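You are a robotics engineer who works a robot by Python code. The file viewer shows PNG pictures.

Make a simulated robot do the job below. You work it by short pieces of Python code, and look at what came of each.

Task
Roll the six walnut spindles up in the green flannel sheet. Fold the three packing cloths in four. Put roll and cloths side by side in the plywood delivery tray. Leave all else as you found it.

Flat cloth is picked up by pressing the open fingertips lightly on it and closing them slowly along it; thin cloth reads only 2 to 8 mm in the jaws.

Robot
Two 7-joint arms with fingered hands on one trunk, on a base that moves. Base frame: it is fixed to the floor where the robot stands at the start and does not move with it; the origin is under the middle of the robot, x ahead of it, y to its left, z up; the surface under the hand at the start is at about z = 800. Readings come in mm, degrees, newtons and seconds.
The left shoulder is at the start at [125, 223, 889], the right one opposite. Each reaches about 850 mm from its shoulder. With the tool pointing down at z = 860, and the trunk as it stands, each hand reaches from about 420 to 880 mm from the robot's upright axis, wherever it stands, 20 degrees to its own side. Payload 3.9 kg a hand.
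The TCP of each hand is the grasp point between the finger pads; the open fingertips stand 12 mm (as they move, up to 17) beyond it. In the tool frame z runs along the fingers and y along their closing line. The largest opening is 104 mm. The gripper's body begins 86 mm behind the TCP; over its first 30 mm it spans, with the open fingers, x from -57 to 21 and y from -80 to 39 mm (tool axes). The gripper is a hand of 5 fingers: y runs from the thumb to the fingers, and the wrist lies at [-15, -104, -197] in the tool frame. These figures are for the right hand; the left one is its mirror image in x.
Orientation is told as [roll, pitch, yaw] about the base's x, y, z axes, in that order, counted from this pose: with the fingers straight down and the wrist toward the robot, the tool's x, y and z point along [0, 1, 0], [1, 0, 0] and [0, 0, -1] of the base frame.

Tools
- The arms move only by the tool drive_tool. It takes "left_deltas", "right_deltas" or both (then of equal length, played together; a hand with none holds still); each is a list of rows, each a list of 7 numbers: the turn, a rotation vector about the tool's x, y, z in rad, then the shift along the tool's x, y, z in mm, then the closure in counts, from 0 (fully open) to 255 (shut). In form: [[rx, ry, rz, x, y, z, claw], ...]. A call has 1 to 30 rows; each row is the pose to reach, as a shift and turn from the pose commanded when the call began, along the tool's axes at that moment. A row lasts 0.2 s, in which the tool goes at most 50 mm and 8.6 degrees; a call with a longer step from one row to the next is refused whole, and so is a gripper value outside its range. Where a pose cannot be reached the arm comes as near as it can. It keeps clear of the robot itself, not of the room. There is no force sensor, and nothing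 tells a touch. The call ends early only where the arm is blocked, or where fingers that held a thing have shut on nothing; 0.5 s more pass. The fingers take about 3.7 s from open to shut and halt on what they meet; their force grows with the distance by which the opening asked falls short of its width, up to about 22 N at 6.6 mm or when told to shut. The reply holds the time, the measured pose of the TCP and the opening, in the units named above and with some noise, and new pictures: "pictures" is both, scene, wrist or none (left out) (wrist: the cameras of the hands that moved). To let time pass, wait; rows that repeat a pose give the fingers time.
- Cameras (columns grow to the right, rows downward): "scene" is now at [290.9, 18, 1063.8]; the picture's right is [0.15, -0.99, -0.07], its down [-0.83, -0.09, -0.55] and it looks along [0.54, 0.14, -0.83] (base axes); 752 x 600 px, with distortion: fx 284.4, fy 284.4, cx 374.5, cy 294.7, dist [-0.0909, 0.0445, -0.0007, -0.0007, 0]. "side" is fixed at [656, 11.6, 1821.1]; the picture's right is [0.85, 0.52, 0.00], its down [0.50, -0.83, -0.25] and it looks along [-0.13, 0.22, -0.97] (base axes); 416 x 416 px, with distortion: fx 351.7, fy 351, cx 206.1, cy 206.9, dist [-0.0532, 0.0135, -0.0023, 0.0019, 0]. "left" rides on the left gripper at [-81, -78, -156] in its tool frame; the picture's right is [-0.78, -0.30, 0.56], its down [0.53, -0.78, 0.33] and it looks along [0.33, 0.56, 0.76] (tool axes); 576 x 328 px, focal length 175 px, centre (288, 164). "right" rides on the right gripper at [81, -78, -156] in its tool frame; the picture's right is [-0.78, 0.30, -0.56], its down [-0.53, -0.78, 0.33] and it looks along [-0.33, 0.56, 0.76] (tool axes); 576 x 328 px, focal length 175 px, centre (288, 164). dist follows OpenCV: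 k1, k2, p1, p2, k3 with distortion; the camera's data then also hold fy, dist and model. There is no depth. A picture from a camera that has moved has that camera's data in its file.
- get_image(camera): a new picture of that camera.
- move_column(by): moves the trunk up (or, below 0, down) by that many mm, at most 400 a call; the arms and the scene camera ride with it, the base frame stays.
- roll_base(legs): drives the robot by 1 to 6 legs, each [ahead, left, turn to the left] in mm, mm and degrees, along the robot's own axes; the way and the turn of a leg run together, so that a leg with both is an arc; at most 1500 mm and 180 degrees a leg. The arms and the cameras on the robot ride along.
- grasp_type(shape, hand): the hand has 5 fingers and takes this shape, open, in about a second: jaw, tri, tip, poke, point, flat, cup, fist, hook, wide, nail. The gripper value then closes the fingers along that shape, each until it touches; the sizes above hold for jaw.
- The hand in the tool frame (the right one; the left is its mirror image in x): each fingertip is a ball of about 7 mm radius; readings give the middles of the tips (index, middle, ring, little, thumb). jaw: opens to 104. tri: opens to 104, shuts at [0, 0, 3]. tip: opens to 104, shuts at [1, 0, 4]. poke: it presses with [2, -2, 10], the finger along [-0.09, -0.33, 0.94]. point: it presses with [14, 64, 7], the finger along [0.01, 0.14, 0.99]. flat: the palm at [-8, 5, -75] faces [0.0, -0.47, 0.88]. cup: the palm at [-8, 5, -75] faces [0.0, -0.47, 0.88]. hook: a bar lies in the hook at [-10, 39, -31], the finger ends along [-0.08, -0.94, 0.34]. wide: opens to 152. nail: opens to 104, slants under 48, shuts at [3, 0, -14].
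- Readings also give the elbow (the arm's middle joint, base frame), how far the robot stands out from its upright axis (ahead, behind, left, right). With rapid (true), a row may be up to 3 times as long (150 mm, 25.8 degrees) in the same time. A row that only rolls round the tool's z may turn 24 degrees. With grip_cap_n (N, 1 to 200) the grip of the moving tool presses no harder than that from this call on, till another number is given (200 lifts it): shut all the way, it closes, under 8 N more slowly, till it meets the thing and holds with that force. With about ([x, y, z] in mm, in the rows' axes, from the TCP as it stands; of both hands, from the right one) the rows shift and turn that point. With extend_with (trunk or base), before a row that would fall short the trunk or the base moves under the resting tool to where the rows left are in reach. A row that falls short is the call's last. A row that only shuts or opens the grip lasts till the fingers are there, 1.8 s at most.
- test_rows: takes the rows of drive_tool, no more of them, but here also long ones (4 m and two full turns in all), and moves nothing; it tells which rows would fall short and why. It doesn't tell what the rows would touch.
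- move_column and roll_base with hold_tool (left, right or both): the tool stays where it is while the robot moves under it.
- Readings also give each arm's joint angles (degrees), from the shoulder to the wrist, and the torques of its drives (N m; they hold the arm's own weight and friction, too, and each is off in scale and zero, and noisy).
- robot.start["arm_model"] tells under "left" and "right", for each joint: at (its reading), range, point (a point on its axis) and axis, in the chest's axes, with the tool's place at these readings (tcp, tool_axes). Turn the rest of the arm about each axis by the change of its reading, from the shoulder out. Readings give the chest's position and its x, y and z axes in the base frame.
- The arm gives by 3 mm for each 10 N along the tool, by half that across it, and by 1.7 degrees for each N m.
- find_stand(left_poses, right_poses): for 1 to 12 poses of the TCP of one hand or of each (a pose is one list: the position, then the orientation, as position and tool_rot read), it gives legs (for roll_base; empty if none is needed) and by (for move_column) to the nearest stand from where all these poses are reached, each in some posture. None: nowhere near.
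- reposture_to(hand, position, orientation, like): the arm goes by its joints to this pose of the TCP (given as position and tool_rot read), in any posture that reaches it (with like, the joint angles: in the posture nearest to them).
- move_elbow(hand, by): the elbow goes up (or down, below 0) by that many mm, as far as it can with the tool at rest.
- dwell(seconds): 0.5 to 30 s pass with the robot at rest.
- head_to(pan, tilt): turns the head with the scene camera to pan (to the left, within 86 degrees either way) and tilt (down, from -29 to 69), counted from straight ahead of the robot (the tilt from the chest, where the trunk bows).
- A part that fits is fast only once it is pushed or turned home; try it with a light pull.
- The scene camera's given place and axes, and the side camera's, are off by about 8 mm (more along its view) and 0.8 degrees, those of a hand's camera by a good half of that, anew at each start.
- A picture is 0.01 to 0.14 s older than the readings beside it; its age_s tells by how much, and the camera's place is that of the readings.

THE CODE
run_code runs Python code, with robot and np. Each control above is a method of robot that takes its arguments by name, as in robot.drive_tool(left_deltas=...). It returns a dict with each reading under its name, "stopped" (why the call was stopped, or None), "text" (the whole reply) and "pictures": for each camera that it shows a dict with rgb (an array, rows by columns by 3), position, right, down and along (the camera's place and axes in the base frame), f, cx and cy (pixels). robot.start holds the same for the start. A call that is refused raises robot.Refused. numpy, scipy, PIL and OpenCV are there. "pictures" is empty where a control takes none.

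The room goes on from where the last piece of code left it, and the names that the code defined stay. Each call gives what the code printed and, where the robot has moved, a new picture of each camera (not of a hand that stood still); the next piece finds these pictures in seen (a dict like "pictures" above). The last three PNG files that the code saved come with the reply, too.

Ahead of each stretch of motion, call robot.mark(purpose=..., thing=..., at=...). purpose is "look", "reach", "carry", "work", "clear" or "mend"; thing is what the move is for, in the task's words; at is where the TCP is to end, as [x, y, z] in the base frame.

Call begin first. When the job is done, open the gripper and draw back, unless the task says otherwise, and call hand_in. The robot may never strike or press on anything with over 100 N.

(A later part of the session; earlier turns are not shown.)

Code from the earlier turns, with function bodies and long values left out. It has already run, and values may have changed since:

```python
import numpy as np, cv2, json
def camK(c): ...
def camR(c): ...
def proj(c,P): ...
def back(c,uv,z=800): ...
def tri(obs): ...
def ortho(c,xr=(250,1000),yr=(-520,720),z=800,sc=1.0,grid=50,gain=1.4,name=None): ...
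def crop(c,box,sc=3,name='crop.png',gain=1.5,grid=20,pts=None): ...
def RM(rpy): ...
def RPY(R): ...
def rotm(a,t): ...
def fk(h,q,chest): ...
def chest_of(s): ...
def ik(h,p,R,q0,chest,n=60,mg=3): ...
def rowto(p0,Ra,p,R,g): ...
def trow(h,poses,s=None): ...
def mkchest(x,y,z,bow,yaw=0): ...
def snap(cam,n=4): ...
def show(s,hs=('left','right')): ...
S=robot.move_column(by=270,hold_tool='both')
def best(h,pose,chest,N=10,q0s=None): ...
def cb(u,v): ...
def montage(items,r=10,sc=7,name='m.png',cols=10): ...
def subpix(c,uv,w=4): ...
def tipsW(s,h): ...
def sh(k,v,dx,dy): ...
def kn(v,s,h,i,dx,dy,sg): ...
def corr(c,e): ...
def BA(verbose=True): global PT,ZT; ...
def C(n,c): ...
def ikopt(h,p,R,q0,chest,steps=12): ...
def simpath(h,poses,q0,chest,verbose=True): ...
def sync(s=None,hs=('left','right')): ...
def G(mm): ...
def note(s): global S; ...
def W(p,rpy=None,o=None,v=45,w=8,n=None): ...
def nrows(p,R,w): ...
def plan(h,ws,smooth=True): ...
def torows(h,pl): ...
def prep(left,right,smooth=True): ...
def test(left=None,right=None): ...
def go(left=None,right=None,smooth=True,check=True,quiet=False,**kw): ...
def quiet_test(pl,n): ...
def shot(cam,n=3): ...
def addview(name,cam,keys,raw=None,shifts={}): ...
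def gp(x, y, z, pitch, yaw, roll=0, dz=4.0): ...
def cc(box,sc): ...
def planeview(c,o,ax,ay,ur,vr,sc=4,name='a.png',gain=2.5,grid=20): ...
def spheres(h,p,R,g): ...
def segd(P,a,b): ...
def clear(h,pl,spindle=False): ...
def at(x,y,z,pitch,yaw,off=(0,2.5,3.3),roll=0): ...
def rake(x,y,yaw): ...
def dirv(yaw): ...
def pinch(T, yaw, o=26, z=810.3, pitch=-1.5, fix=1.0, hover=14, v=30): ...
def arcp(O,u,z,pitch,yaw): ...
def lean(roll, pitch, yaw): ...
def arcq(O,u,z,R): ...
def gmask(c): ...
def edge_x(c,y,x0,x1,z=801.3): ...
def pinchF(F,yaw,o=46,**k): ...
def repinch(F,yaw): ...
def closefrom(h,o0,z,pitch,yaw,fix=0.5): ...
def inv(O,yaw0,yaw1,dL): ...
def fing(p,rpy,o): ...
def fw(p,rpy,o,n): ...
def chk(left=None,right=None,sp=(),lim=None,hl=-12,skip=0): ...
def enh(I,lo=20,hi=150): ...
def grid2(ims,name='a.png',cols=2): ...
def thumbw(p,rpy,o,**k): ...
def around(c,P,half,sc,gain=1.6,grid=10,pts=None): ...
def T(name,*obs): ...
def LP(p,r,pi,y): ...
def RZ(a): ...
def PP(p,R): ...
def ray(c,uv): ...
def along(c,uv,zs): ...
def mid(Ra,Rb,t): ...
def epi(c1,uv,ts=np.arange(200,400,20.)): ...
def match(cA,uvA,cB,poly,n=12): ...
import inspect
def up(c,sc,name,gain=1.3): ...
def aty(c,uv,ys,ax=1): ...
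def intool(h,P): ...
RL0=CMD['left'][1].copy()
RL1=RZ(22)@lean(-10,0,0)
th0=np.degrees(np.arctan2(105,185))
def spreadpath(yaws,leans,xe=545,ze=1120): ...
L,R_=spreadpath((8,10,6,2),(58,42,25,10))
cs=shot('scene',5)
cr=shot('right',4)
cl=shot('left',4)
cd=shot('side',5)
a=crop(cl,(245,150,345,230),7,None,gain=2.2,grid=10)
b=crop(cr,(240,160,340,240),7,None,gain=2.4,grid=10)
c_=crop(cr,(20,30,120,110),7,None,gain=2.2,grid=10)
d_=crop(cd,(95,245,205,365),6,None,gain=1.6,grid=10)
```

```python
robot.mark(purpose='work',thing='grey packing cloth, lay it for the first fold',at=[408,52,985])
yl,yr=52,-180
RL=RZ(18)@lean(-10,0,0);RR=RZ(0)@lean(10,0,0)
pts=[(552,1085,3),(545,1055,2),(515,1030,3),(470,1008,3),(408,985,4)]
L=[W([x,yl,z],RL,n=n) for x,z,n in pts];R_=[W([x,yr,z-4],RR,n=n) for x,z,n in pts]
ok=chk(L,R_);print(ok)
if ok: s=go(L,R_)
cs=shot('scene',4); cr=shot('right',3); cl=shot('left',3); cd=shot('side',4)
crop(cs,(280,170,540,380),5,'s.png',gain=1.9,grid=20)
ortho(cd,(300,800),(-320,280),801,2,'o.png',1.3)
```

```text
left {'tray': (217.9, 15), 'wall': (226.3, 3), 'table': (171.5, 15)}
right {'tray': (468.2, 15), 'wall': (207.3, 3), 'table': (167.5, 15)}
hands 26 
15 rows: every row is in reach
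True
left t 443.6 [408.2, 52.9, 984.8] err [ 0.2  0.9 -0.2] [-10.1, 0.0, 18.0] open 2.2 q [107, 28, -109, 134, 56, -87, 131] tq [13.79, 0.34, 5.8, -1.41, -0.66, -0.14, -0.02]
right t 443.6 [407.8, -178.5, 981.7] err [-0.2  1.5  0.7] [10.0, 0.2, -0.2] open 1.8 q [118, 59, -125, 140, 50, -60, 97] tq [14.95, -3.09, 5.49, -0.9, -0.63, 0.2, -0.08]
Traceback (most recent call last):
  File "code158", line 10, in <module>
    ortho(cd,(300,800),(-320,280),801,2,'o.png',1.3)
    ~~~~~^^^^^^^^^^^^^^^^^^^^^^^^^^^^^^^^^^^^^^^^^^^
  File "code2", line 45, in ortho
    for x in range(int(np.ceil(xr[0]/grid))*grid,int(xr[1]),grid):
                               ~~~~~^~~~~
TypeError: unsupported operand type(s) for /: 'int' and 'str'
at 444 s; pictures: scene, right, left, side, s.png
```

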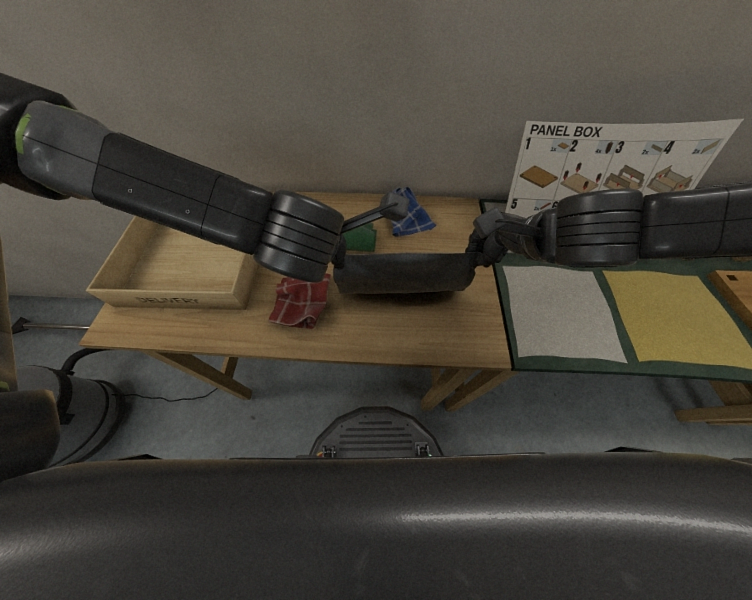

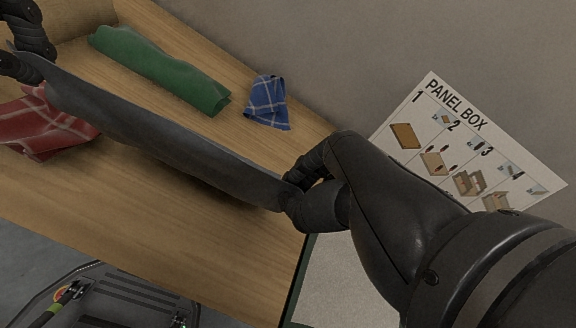

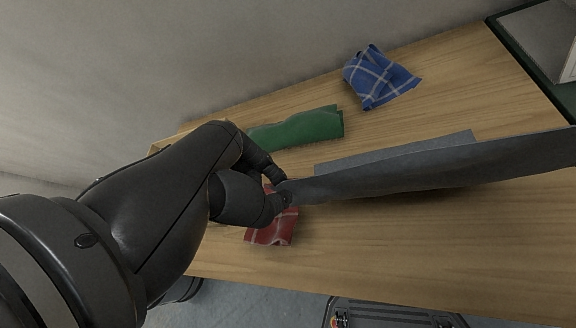

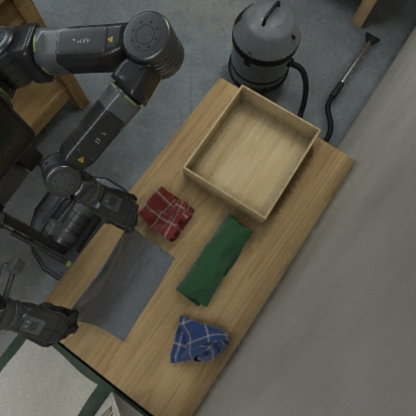

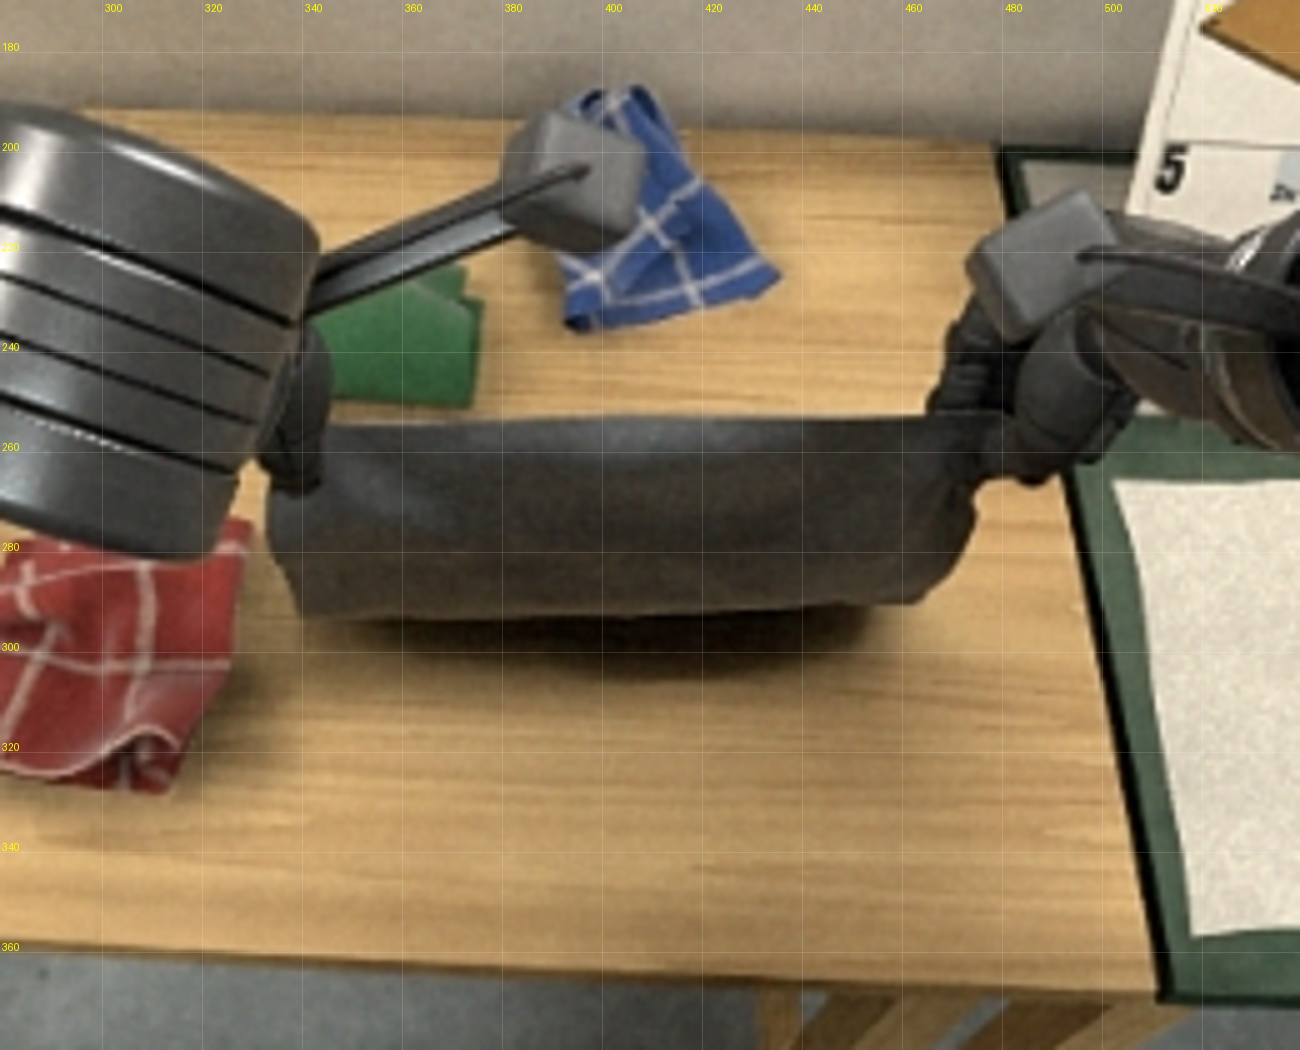

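```python
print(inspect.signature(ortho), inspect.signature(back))
a=crop(cl,(300,145,360,195),10,None,gain=1.8,grid=10)
b=crop(cl,(440,110,500,160),10,None,gain=1.8,grid=10)
c_=crop(cd,(100,225,200,350),6,None,gain=1.5,grid=10)
grid2([a,b,c_],'g.png')
```

```text
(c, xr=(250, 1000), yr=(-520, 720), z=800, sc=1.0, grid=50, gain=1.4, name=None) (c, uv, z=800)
at 444 s; pictures: g.png
```

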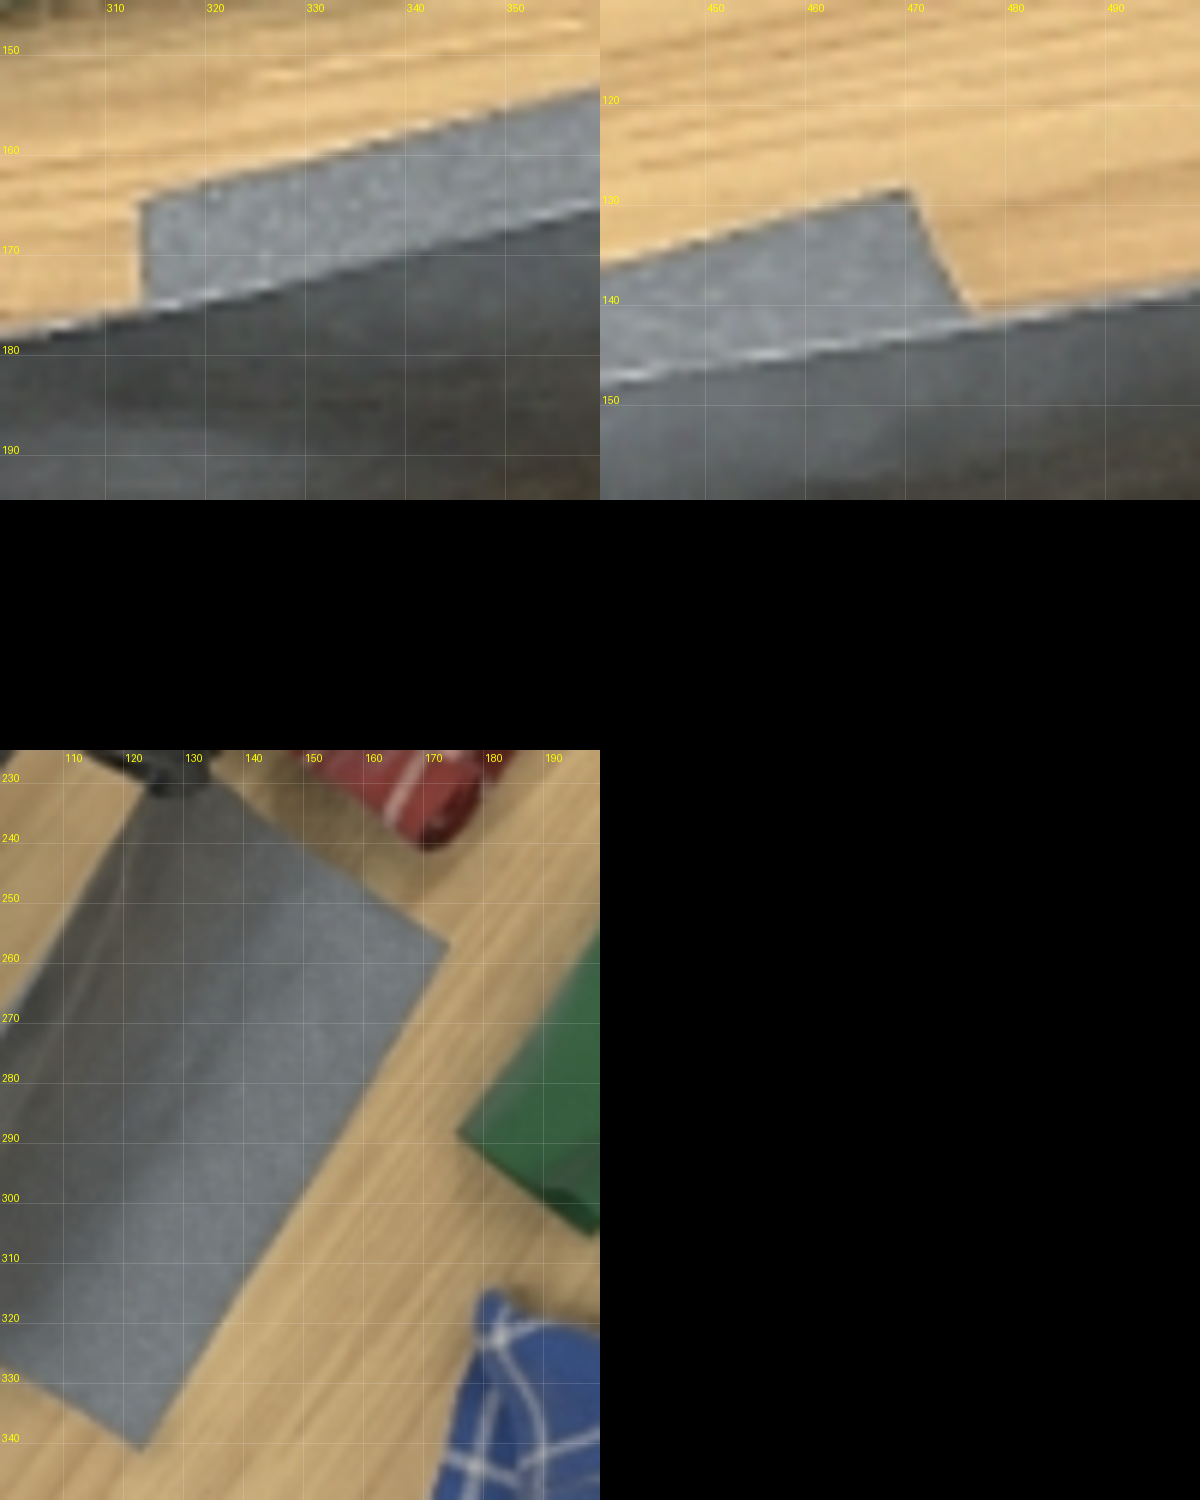

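```python
print(back(cl,[(313.5,164.5),(470.5,128.3)],802).round(1))
print(back(cd,[(174.5,257),(123,341.5)],802).round(1))
```

```text
[[ 530.2   66.5  802. ]
 [ 536.8 -209.5  802. ]]
[[ 527.7   65.5  802. ]
 [ 531.9 -207.6  802. ]]
at 444 s; pictures: none, as the robot has not moved
```

```python
robot.mark(purpose='work',thing='grey packing cloth, first fold',at=[496,44,819])
yl,yr=43.5,-189.5
pts=[(402,945,3,0.3),(402,913,2,0.6),(444,901,3,1),(480,873,3,1),(495,843,3,1),(496,820,3,1)]
L=[W([x,52+(yl-52)*f,z],RL,n=n) for x,z,n,f in pts];R_=[W([x,-180+(yr+180)*f,z-(4 if z>830 else 1)],RR,n=n) for x,z,n,f in pts]
ok=chk(L,R_);print(ok)
if ok: s=go(L,R_)
cs=shot('scene',4); cr=shot('right',3); cl=shot('left',3); cd=shot('side',4)
crop(cs,(280,200,540,380),5,'s.png',gain=1.9,grid=20)
a=ortho(cd,(300,650),(-280,180),803,2,gain=1.3,name='o.png')
up(cl,2.5,'l.png',1.5)
```

```text
left {'tray': (170.2, 17), 'wall': (281.8, 17), 'table': (6.5, 17)}
right {'tray': (411.3, 17), 'wall': (262.8, 17), 'table': (5.5, 17)}
hands 33 
17 rows: every row is in reach
True
left t 448.5 [496.7, 44.1, 820.8] err [0.7 0.6 0.8] [-10.0, 0.0, 18.0] open 2.2 q [88, 21, -121, 106, 35, -70, 129] tq [16.65, 0.46, 6.06, -0.24, -0.64, -0.13, -0.01]
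right t 448.5 [496.2, -188.7, 819.9] err [0.2 0.8 0.9] [9.9, -0.1, -0.1] open 1.8 q [87, 49, -121, 112, 28, -45, 100] tq [19.05, 0.7, 5.05, 0.82, -0.5, -0.01, -0.1]
at 448 s; pictures: scene, right, left, side, s.png, o.png, l.png
```

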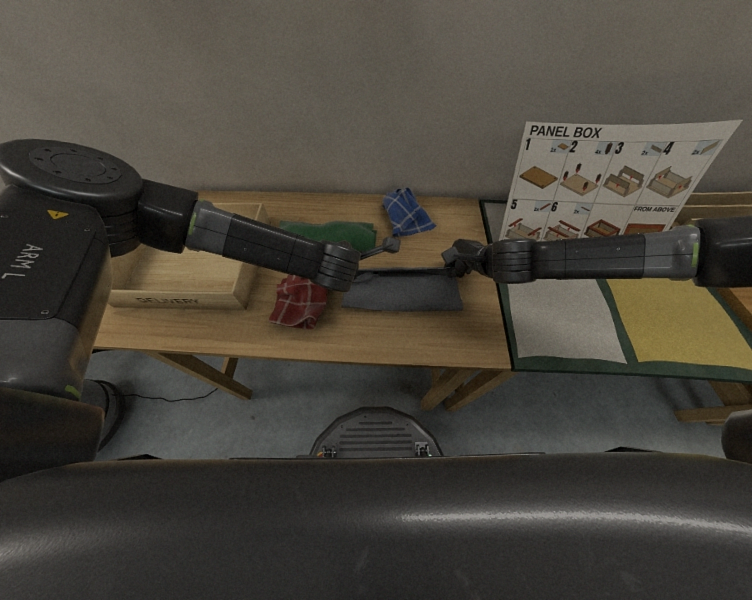

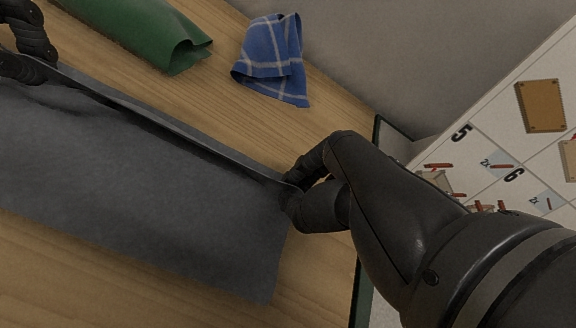

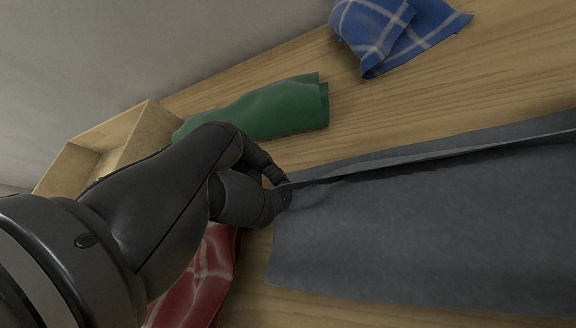

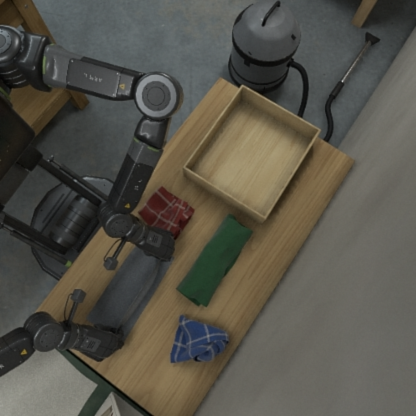

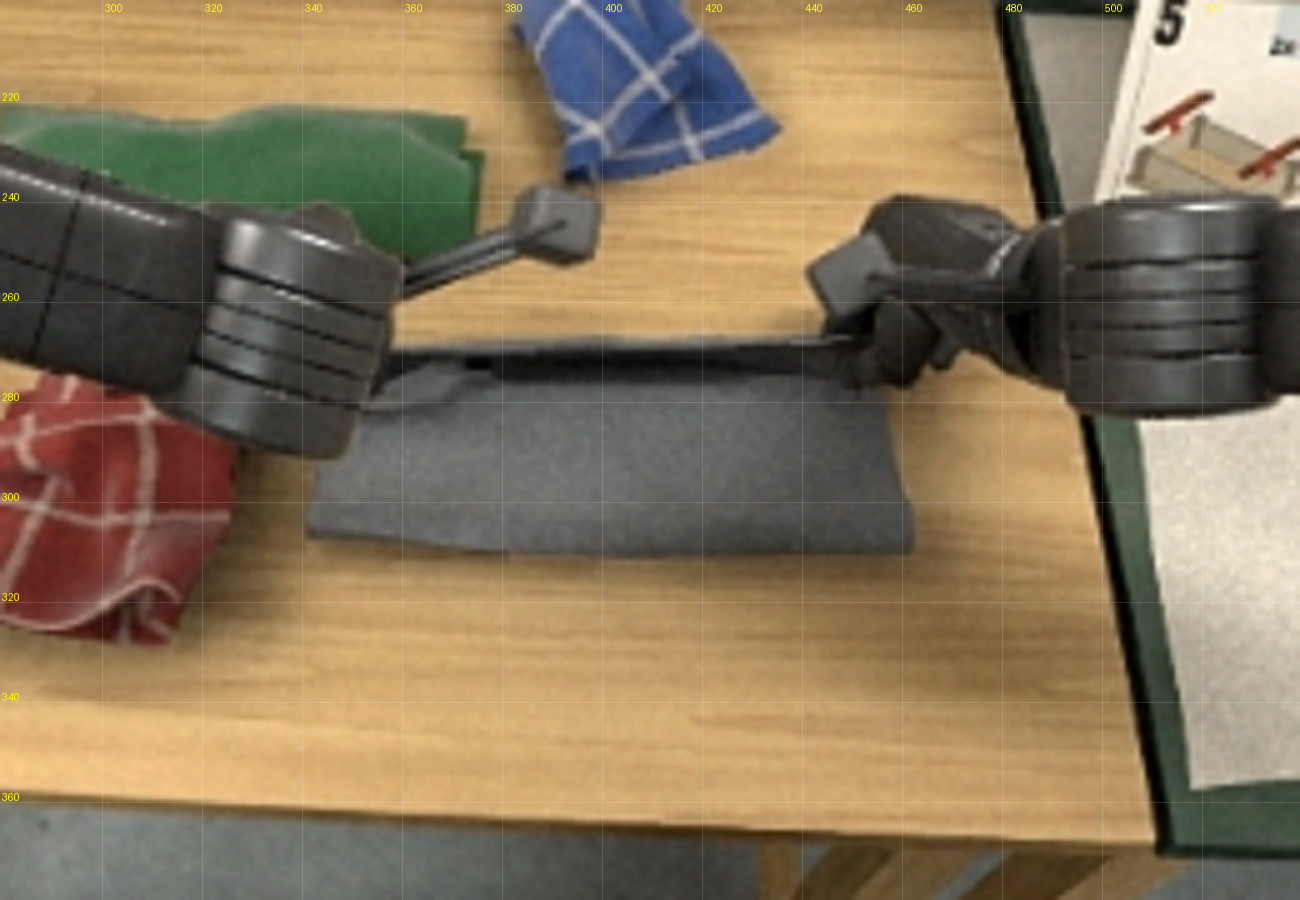

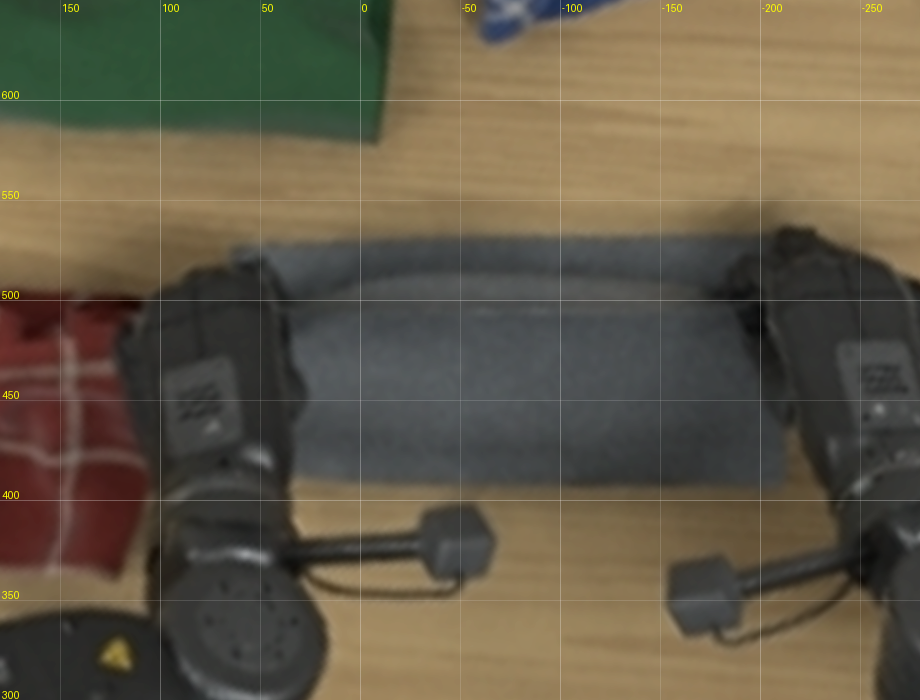

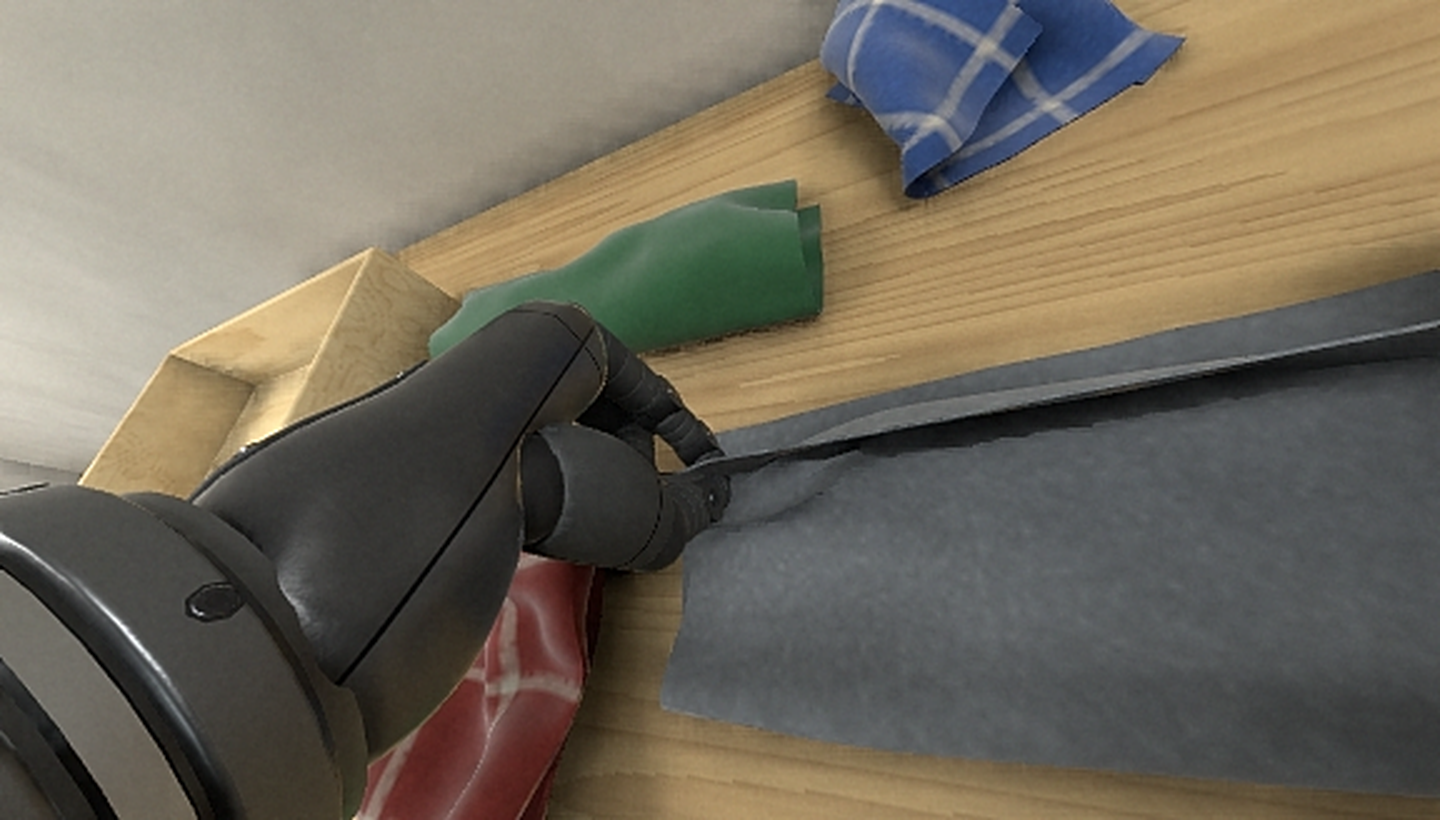

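```python
print('crease L cam',back(cl,[(266,283),(330,296),(400,305),(560,317)],806).round(0))
print('crease R cam',back(cr,[(271,304),(200,283),(100,247),(5,210)],806).round(0))
print('crease scene',back(cs,[(341,307),(400,311),(462,310)],806).round(0))
print('far edge L',back(cl,[(290,172),(400,148),(560,112)],802).round(0))
crop(cr,(0,20,320,320),4.5,'r.png',gain=2.0,grid=20)
crop(cl,(250,90,576,328),4.5,'l.png',gain=2.0,grid=20)
```

```text
crease L cam [[ 417.   72.  806.]
 [ 411.   12.  806.]
 [ 408.  -37.  806.]
 [ 408. -114.  806.]]
crease R cam [[ 407. -213.  806.]
 [ 404. -150.  806.]
 [ 405.  -76.  806.]
 [ 407.  -17.  806.]]
crease scene [[ 419.   68.  806.]
 [ 407.  -66.  806.]
 [ 408. -209.  806.]]
far edge L [[ 530.   46.  802.]
 [ 531.  -71.  802.]
 [ 534. -179.  802.]]
at 448 s; pictures: r.png, l.png
```

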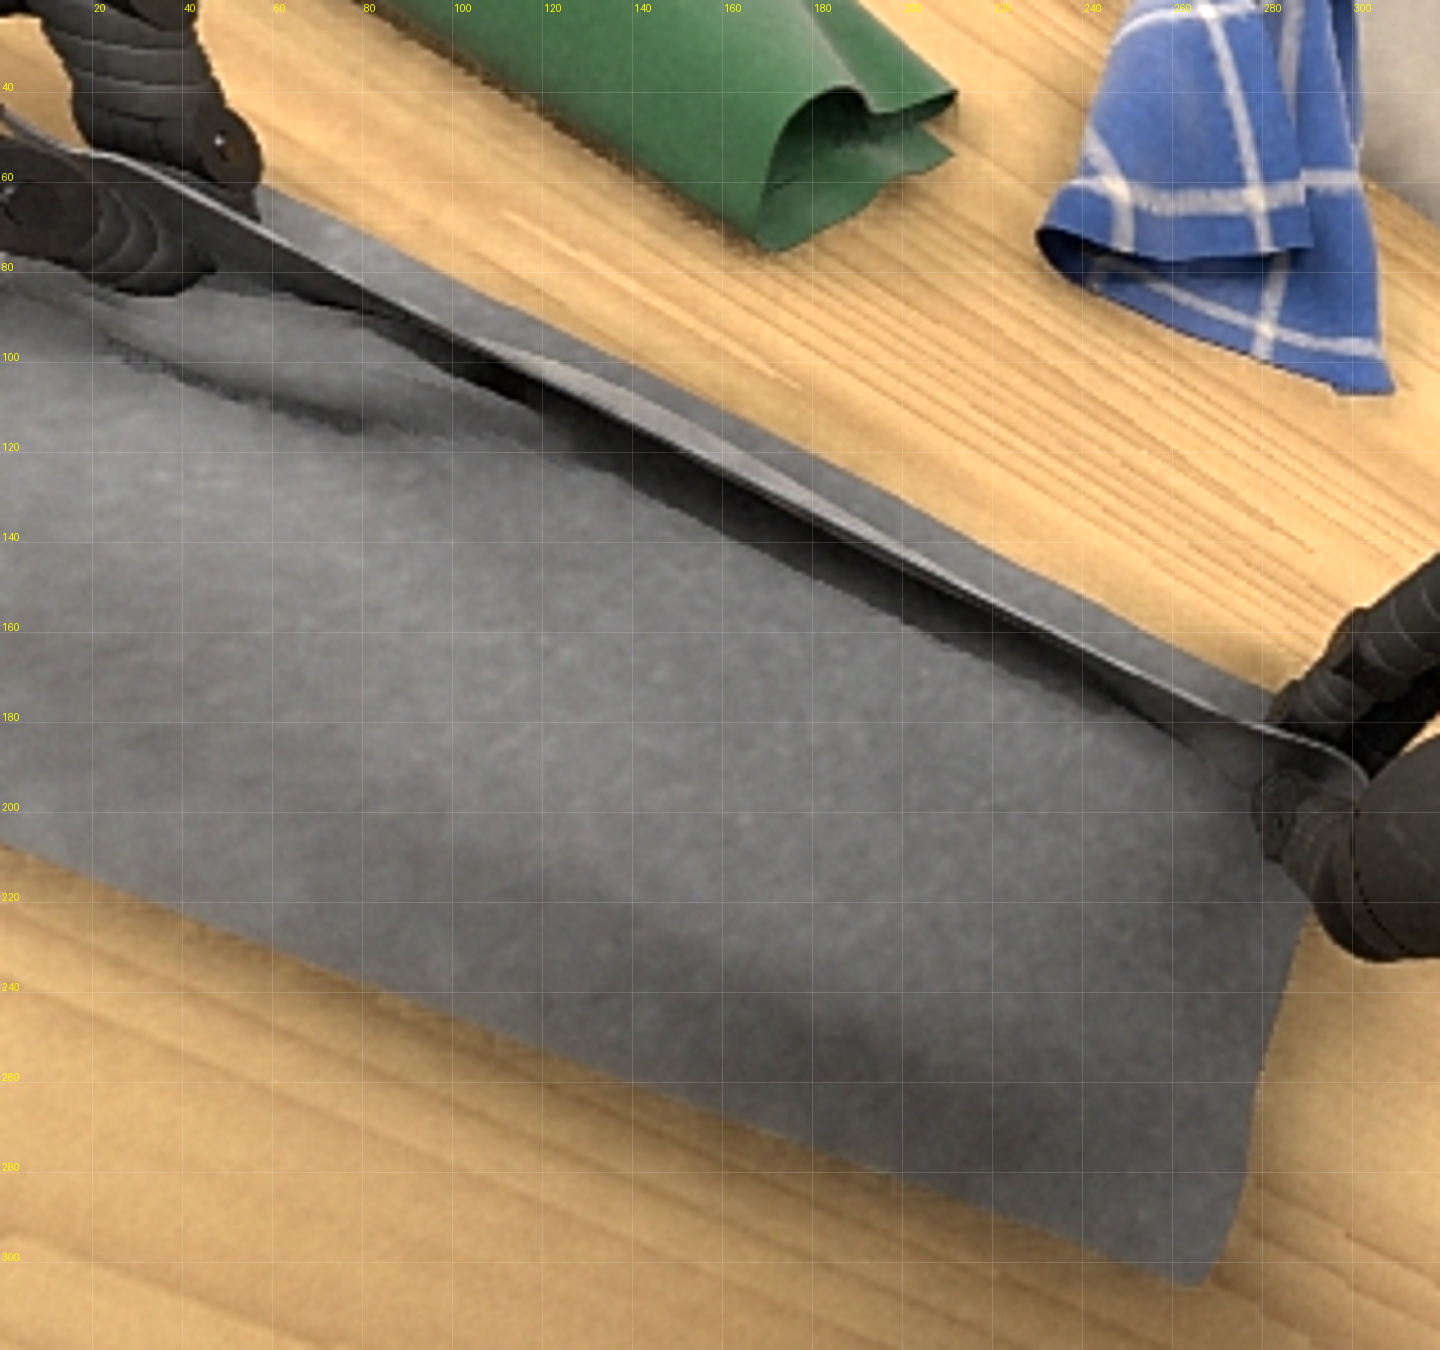

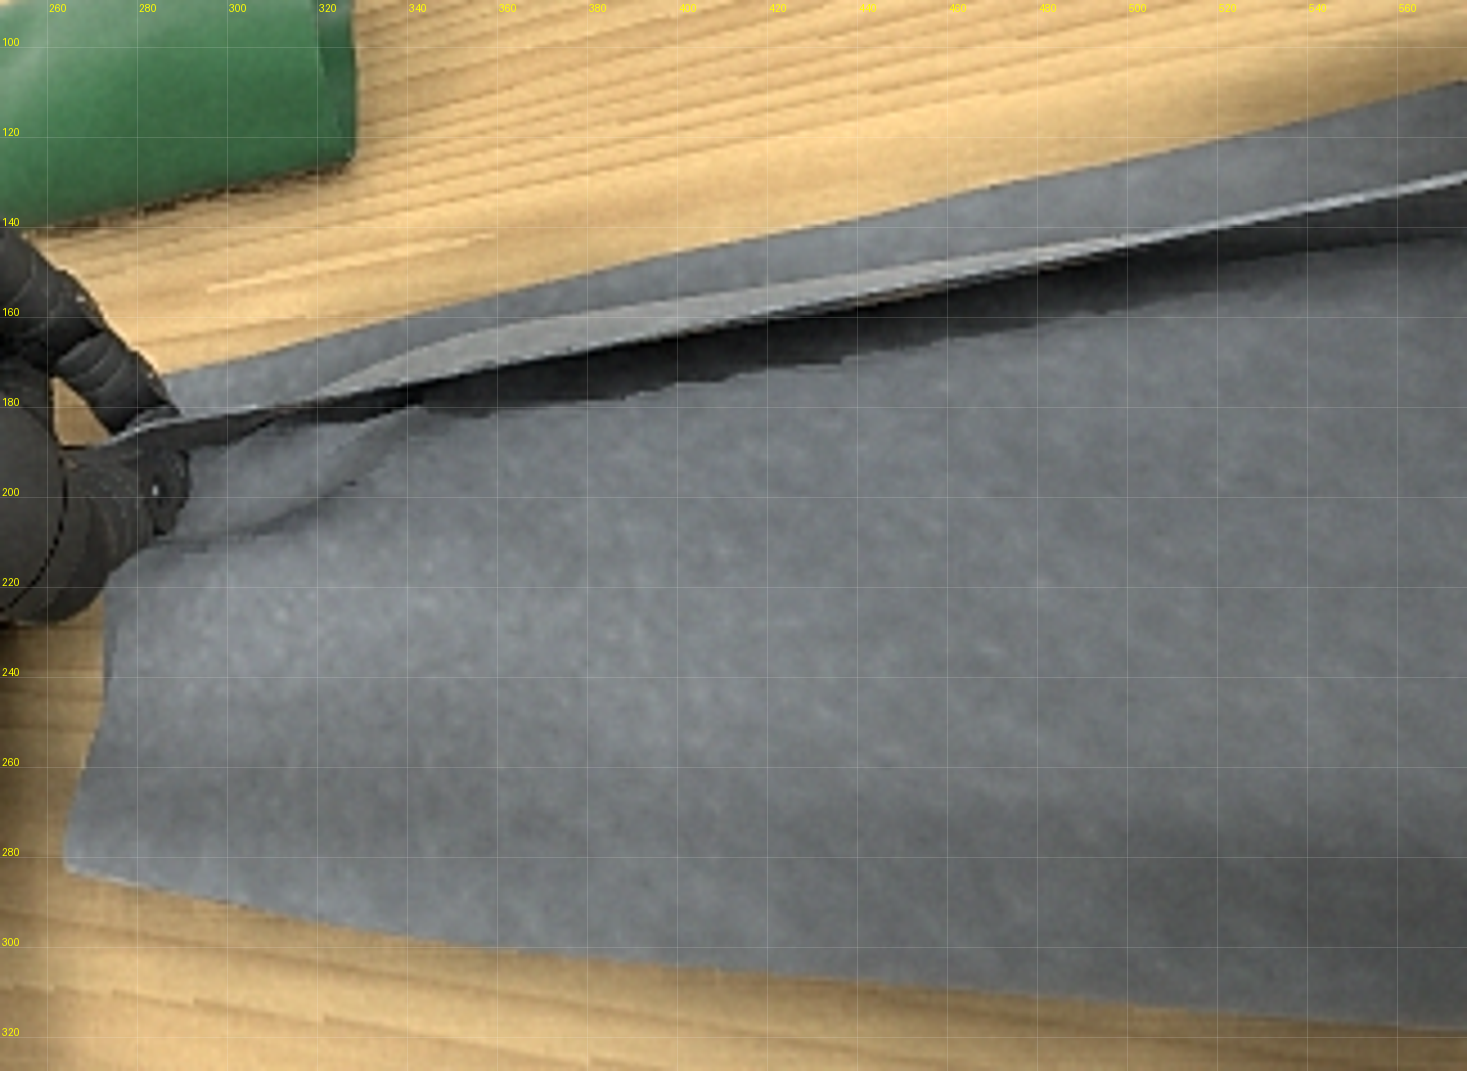

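```python
robot.mark(purpose='mend',thing='grey packing cloth, first fold',at=[492,44,820])
pts=[(480,488,850,2),(440,455,885,3),(400,415,905,3),(412,428,890,2),(440,452,863,3),(470,478,837,3),(492,497,820,3)]
L=[W([xl,yl,z],RL,n=n) for xl,xr,z,n in pts];R_=[W([xr,yr,z-1],RR,n=n) for xl,xr,z,n in pts]
ok=chk(L,R_);print(ok)
if ok: s=go(L,R_)
cs=shot('scene',4); cr=shot('right',3); cl=shot('left',3); cd=shot('side',4)
crop(cs,(280,200,540,380),5,'s.png',gain=1.9,grid=20)
a=ortho(cd,(300,650),(-280,180),803,2,gain=1.3,name='o.png')
crop(cl,(250,90,576,328),4.5,'l.png',gain=2.0,grid=20)
```

```text
left {'tray': (170.4, 19), 'wall': (285.8, 1), 'table': (6.5, 19)}
right {'tray': (411.2, 19), 'wall': (261.8, 19), 'table': (5.5, 19)}
hands 31 
19 rows: every row is in reach
True
left t 453.4 [492.8, 43.9, 819.7] err [ 0.8  0.4 -0.3] [-10.0, 0.0, 18.0] open 2.2 q [88, 21, -122, 107, 35, -70, 130] tq [15.84, 0.08, 5.87, -0.27, -0.76, -0.16, 0.07]
right t 453.4 [496.8, -189.1, 819.1] err [-0.2  0.4  0.1] [9.9, -0.1, -0.1] open 1.8 q [87, 49, -122, 111, 27, -45, 100] tq [19.89, 0.18, 5.53, 0.99, -0.63, 0.03, -0.05]
at 453 s; pictures: scene, left, side, s.png, o.png, l.png
```

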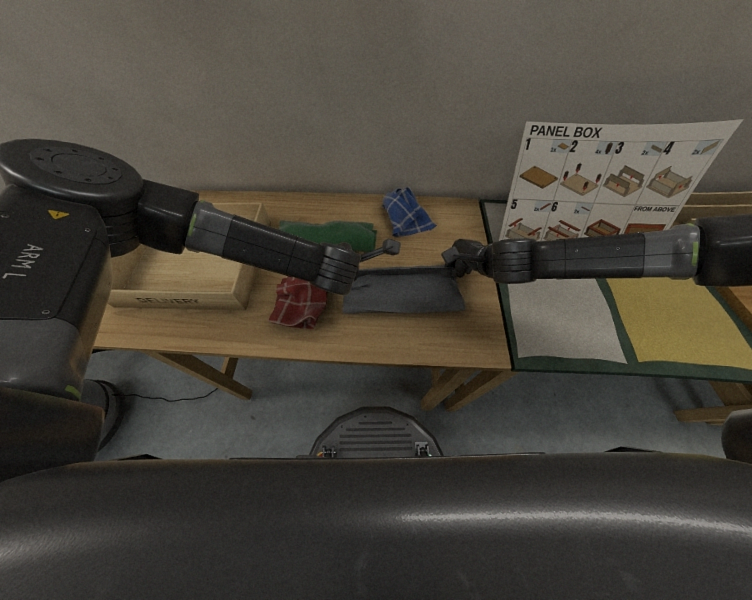

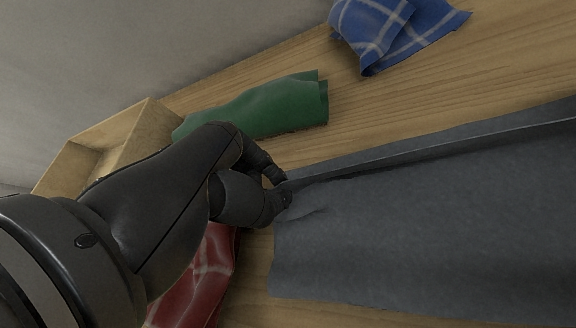

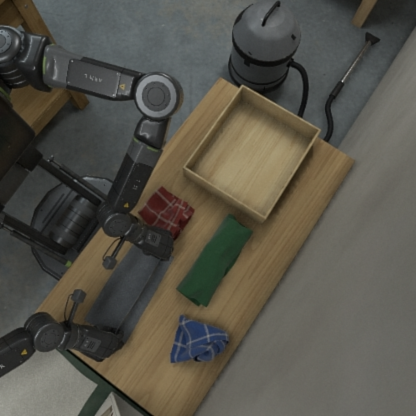

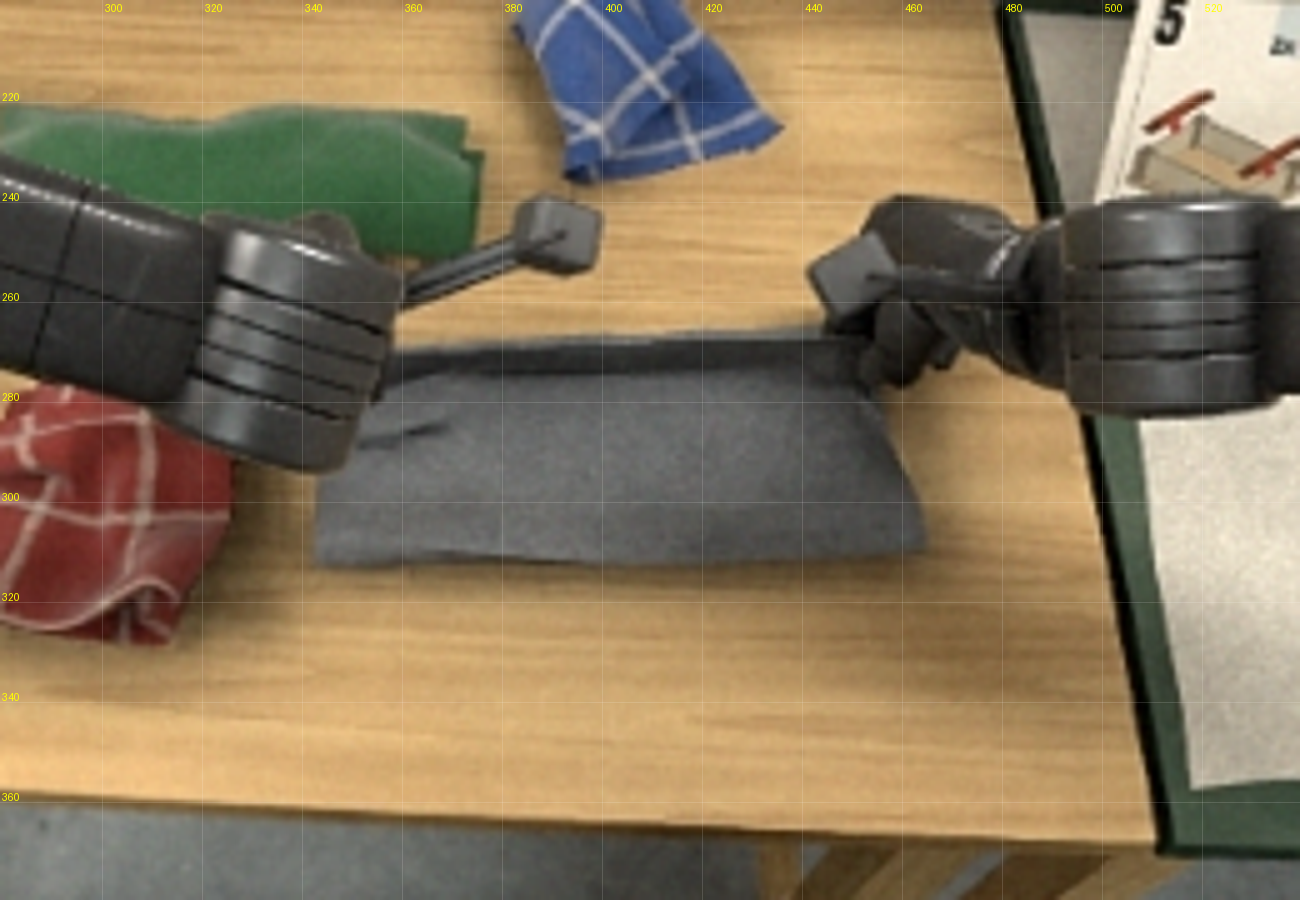

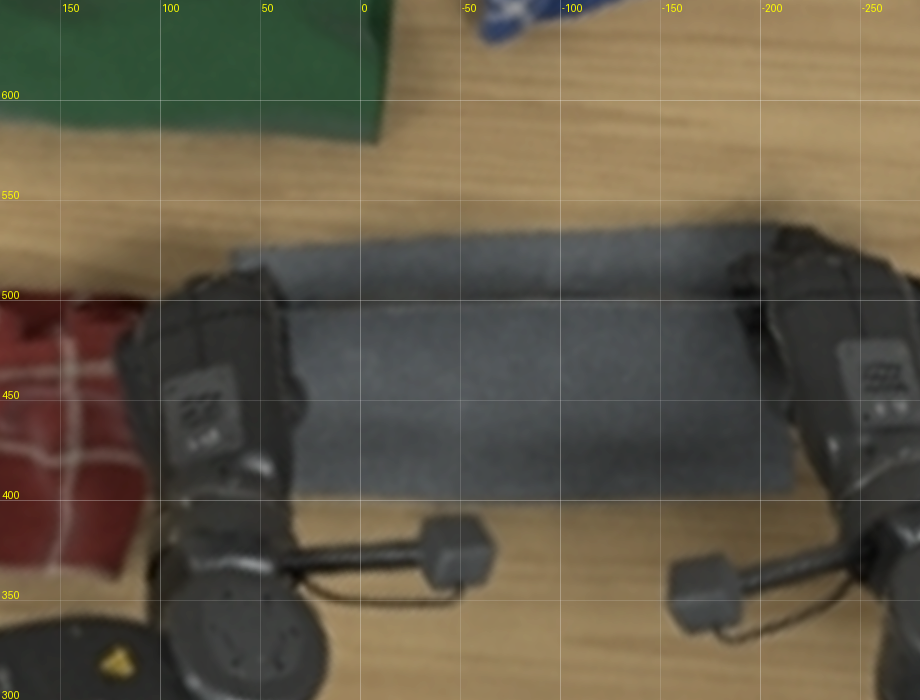

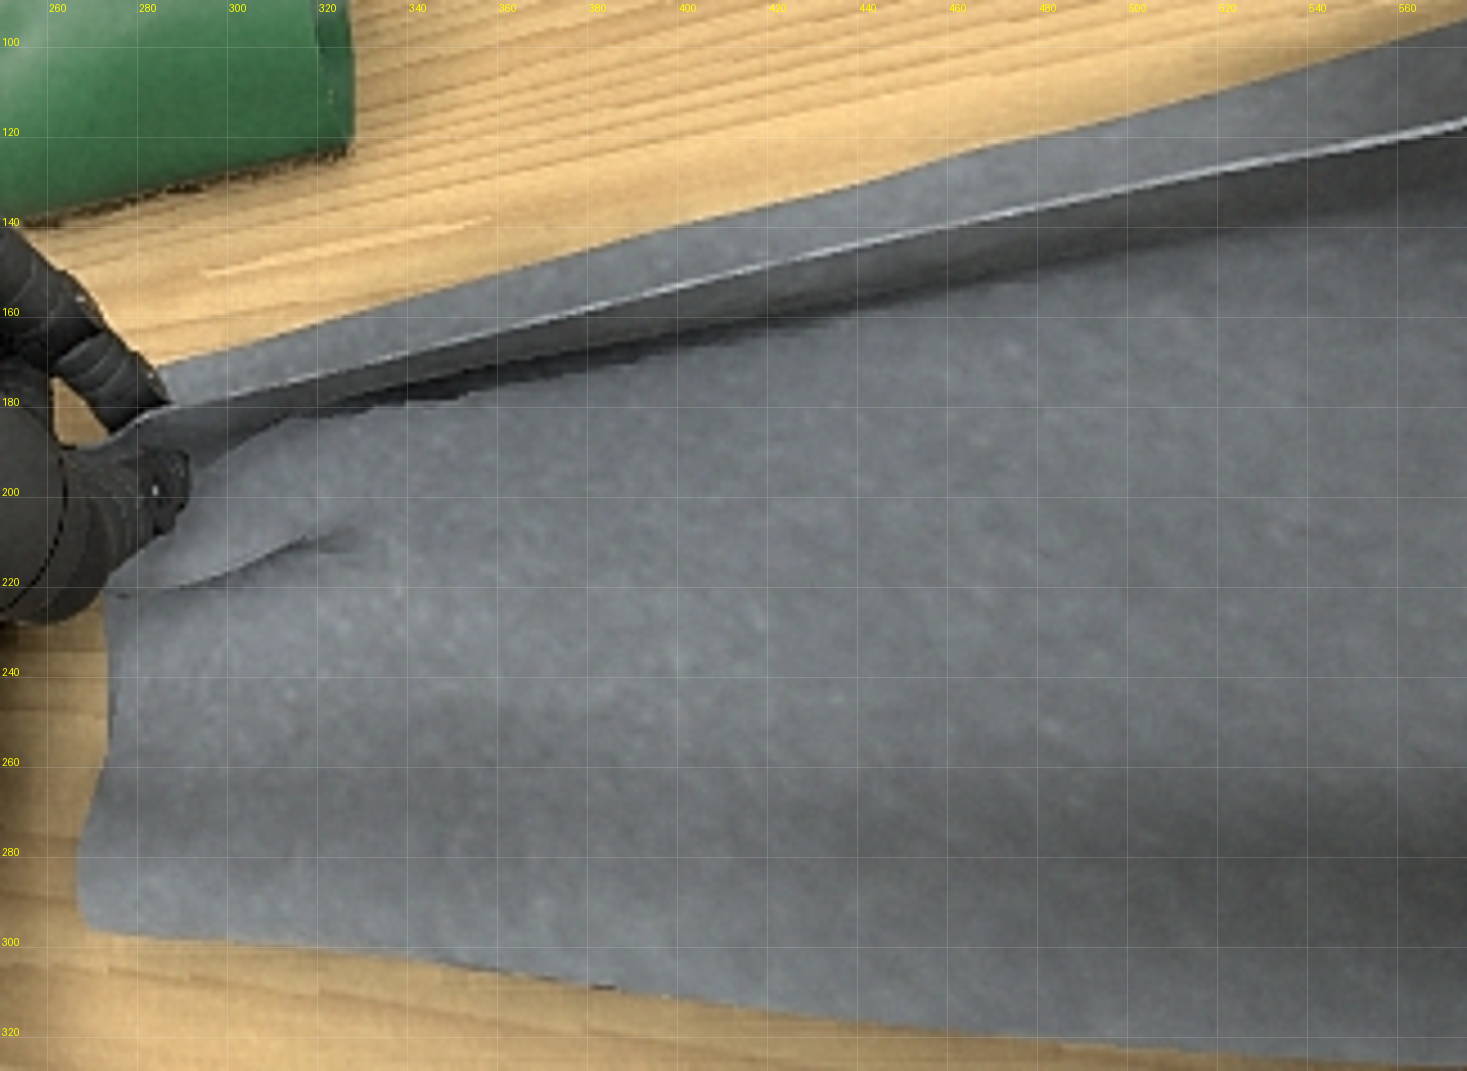

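```python
robot.mark(purpose='clear',thing='grey packing cloth',at=[556,44,870])
L=[W([499,yl,819],RL,n=2),W([500,yl,819],RL,o=18,n=1),W([522,yl,819],RL,n=3),W([548,yl,820],RL,n=3),W([556,yl,870],RL,o=30,n=3)]
R_=[W([498,yr,819],RR,n=2),W([499,yr,819],RR,o=18,n=1),W([523,yr,819],RR,n=3),W([552,yr,820],RR,n=3),W([560,yr,870],RR,o=30,n=3)]
ok=chk(L,R_);print(ok)
if ok:
    s=go(L[:1],R_[:1]); s=go([W(o=18,p=None,n=1)],[W(o=18,p=None,n=1)],smooth=False); s=go(L[2:],R_[2:])
cs=shot('scene',4); cr=shot('right',3); cl=shot('left',3); cd=shot('side',4)
a=ortho(cl,(350,600),(-260,120),804,2.5,gain=1.6,name=None)
b=ortho(cr,(350,600),(-260,120),804,2.5,gain=1.6,name=None)
a.save('a.png');b.save('b.png')
crop(cs,(280,200,540,380),5,'s.png',gain=1.9,grid=20)
```

```text
left {'tray': (168.6, 9), 'wall': (212.6, 12), 'table': (5.5, 6)}
right {'tray': (409.8, 9), 'wall': (190.2, 12), 'table': (5.5, 6)}
hands 33 
12 rows: every row is in reach
True
left t 454.1 [499.8, 44.4, 818.4] err [ 0.8  0.9 -0.6] [-10.0, 0.0, 18.0] open 2.2 q [88, 21, -121, 105, 35, -69, 129] tq [15.99, -0.31, 6.1, -0.25, -0.76, -0.16, 0.02]
right t 454.1 [497.7, -188.8, 818.8] err [-0.3  0.7 -0.2] [9.9, -0.1, -0.1] open 1.8 q [87, 49, -122, 111, 27, -45, 100] tq [19.32, 0.39, 5.67, 1.08, -0.67, 0.0, -0.04]
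left t 455.5 [499.6, 44.4, 818.5] err [ 0.6  0.9 -0.5] [-10.0, 0.0, 18.0] open 18.4 q [88, 21, -121, 105, 35, -69, 129] tq [16.39, 0.27, 6.03, -0.1, -0.71, -0.19, 0.04]
right t 455.5 [498.5, -188.4, 819.6] err [0.5 1.1 0.6] [9.9, -0.1, -0.1] open 18.9 q [88, 49, -121, 111, 28, -45, 100] tq [19.33, 0.05, 5.54, 0.69, -0.64, 0.09, -0.1]
left t 457.9 [556.6, 44.3, 870.3] err [0.6 0.8 0.3] [-10.0, 0.0, 18.0] open 29.2 q [94, 21, -118, 98, 46, -64, 118] tq [17.72, 0.48, 6.51, -1.15, -0.69, 0.0, 0.0]
right t 457.9 [560.6, -188.6, 870.1] err [0.6 0.9 0.1] [9.9, -0.2, -0.1] open 29.9 q [97, 44, -123, 102, 45, -40, 89] tq [22.15, -1.19, 6.28, -1.22, -0.49, 0.35, -0.09]
at 458 s; pictures: scene, right, left, side, a.png, b.png, s.png
```

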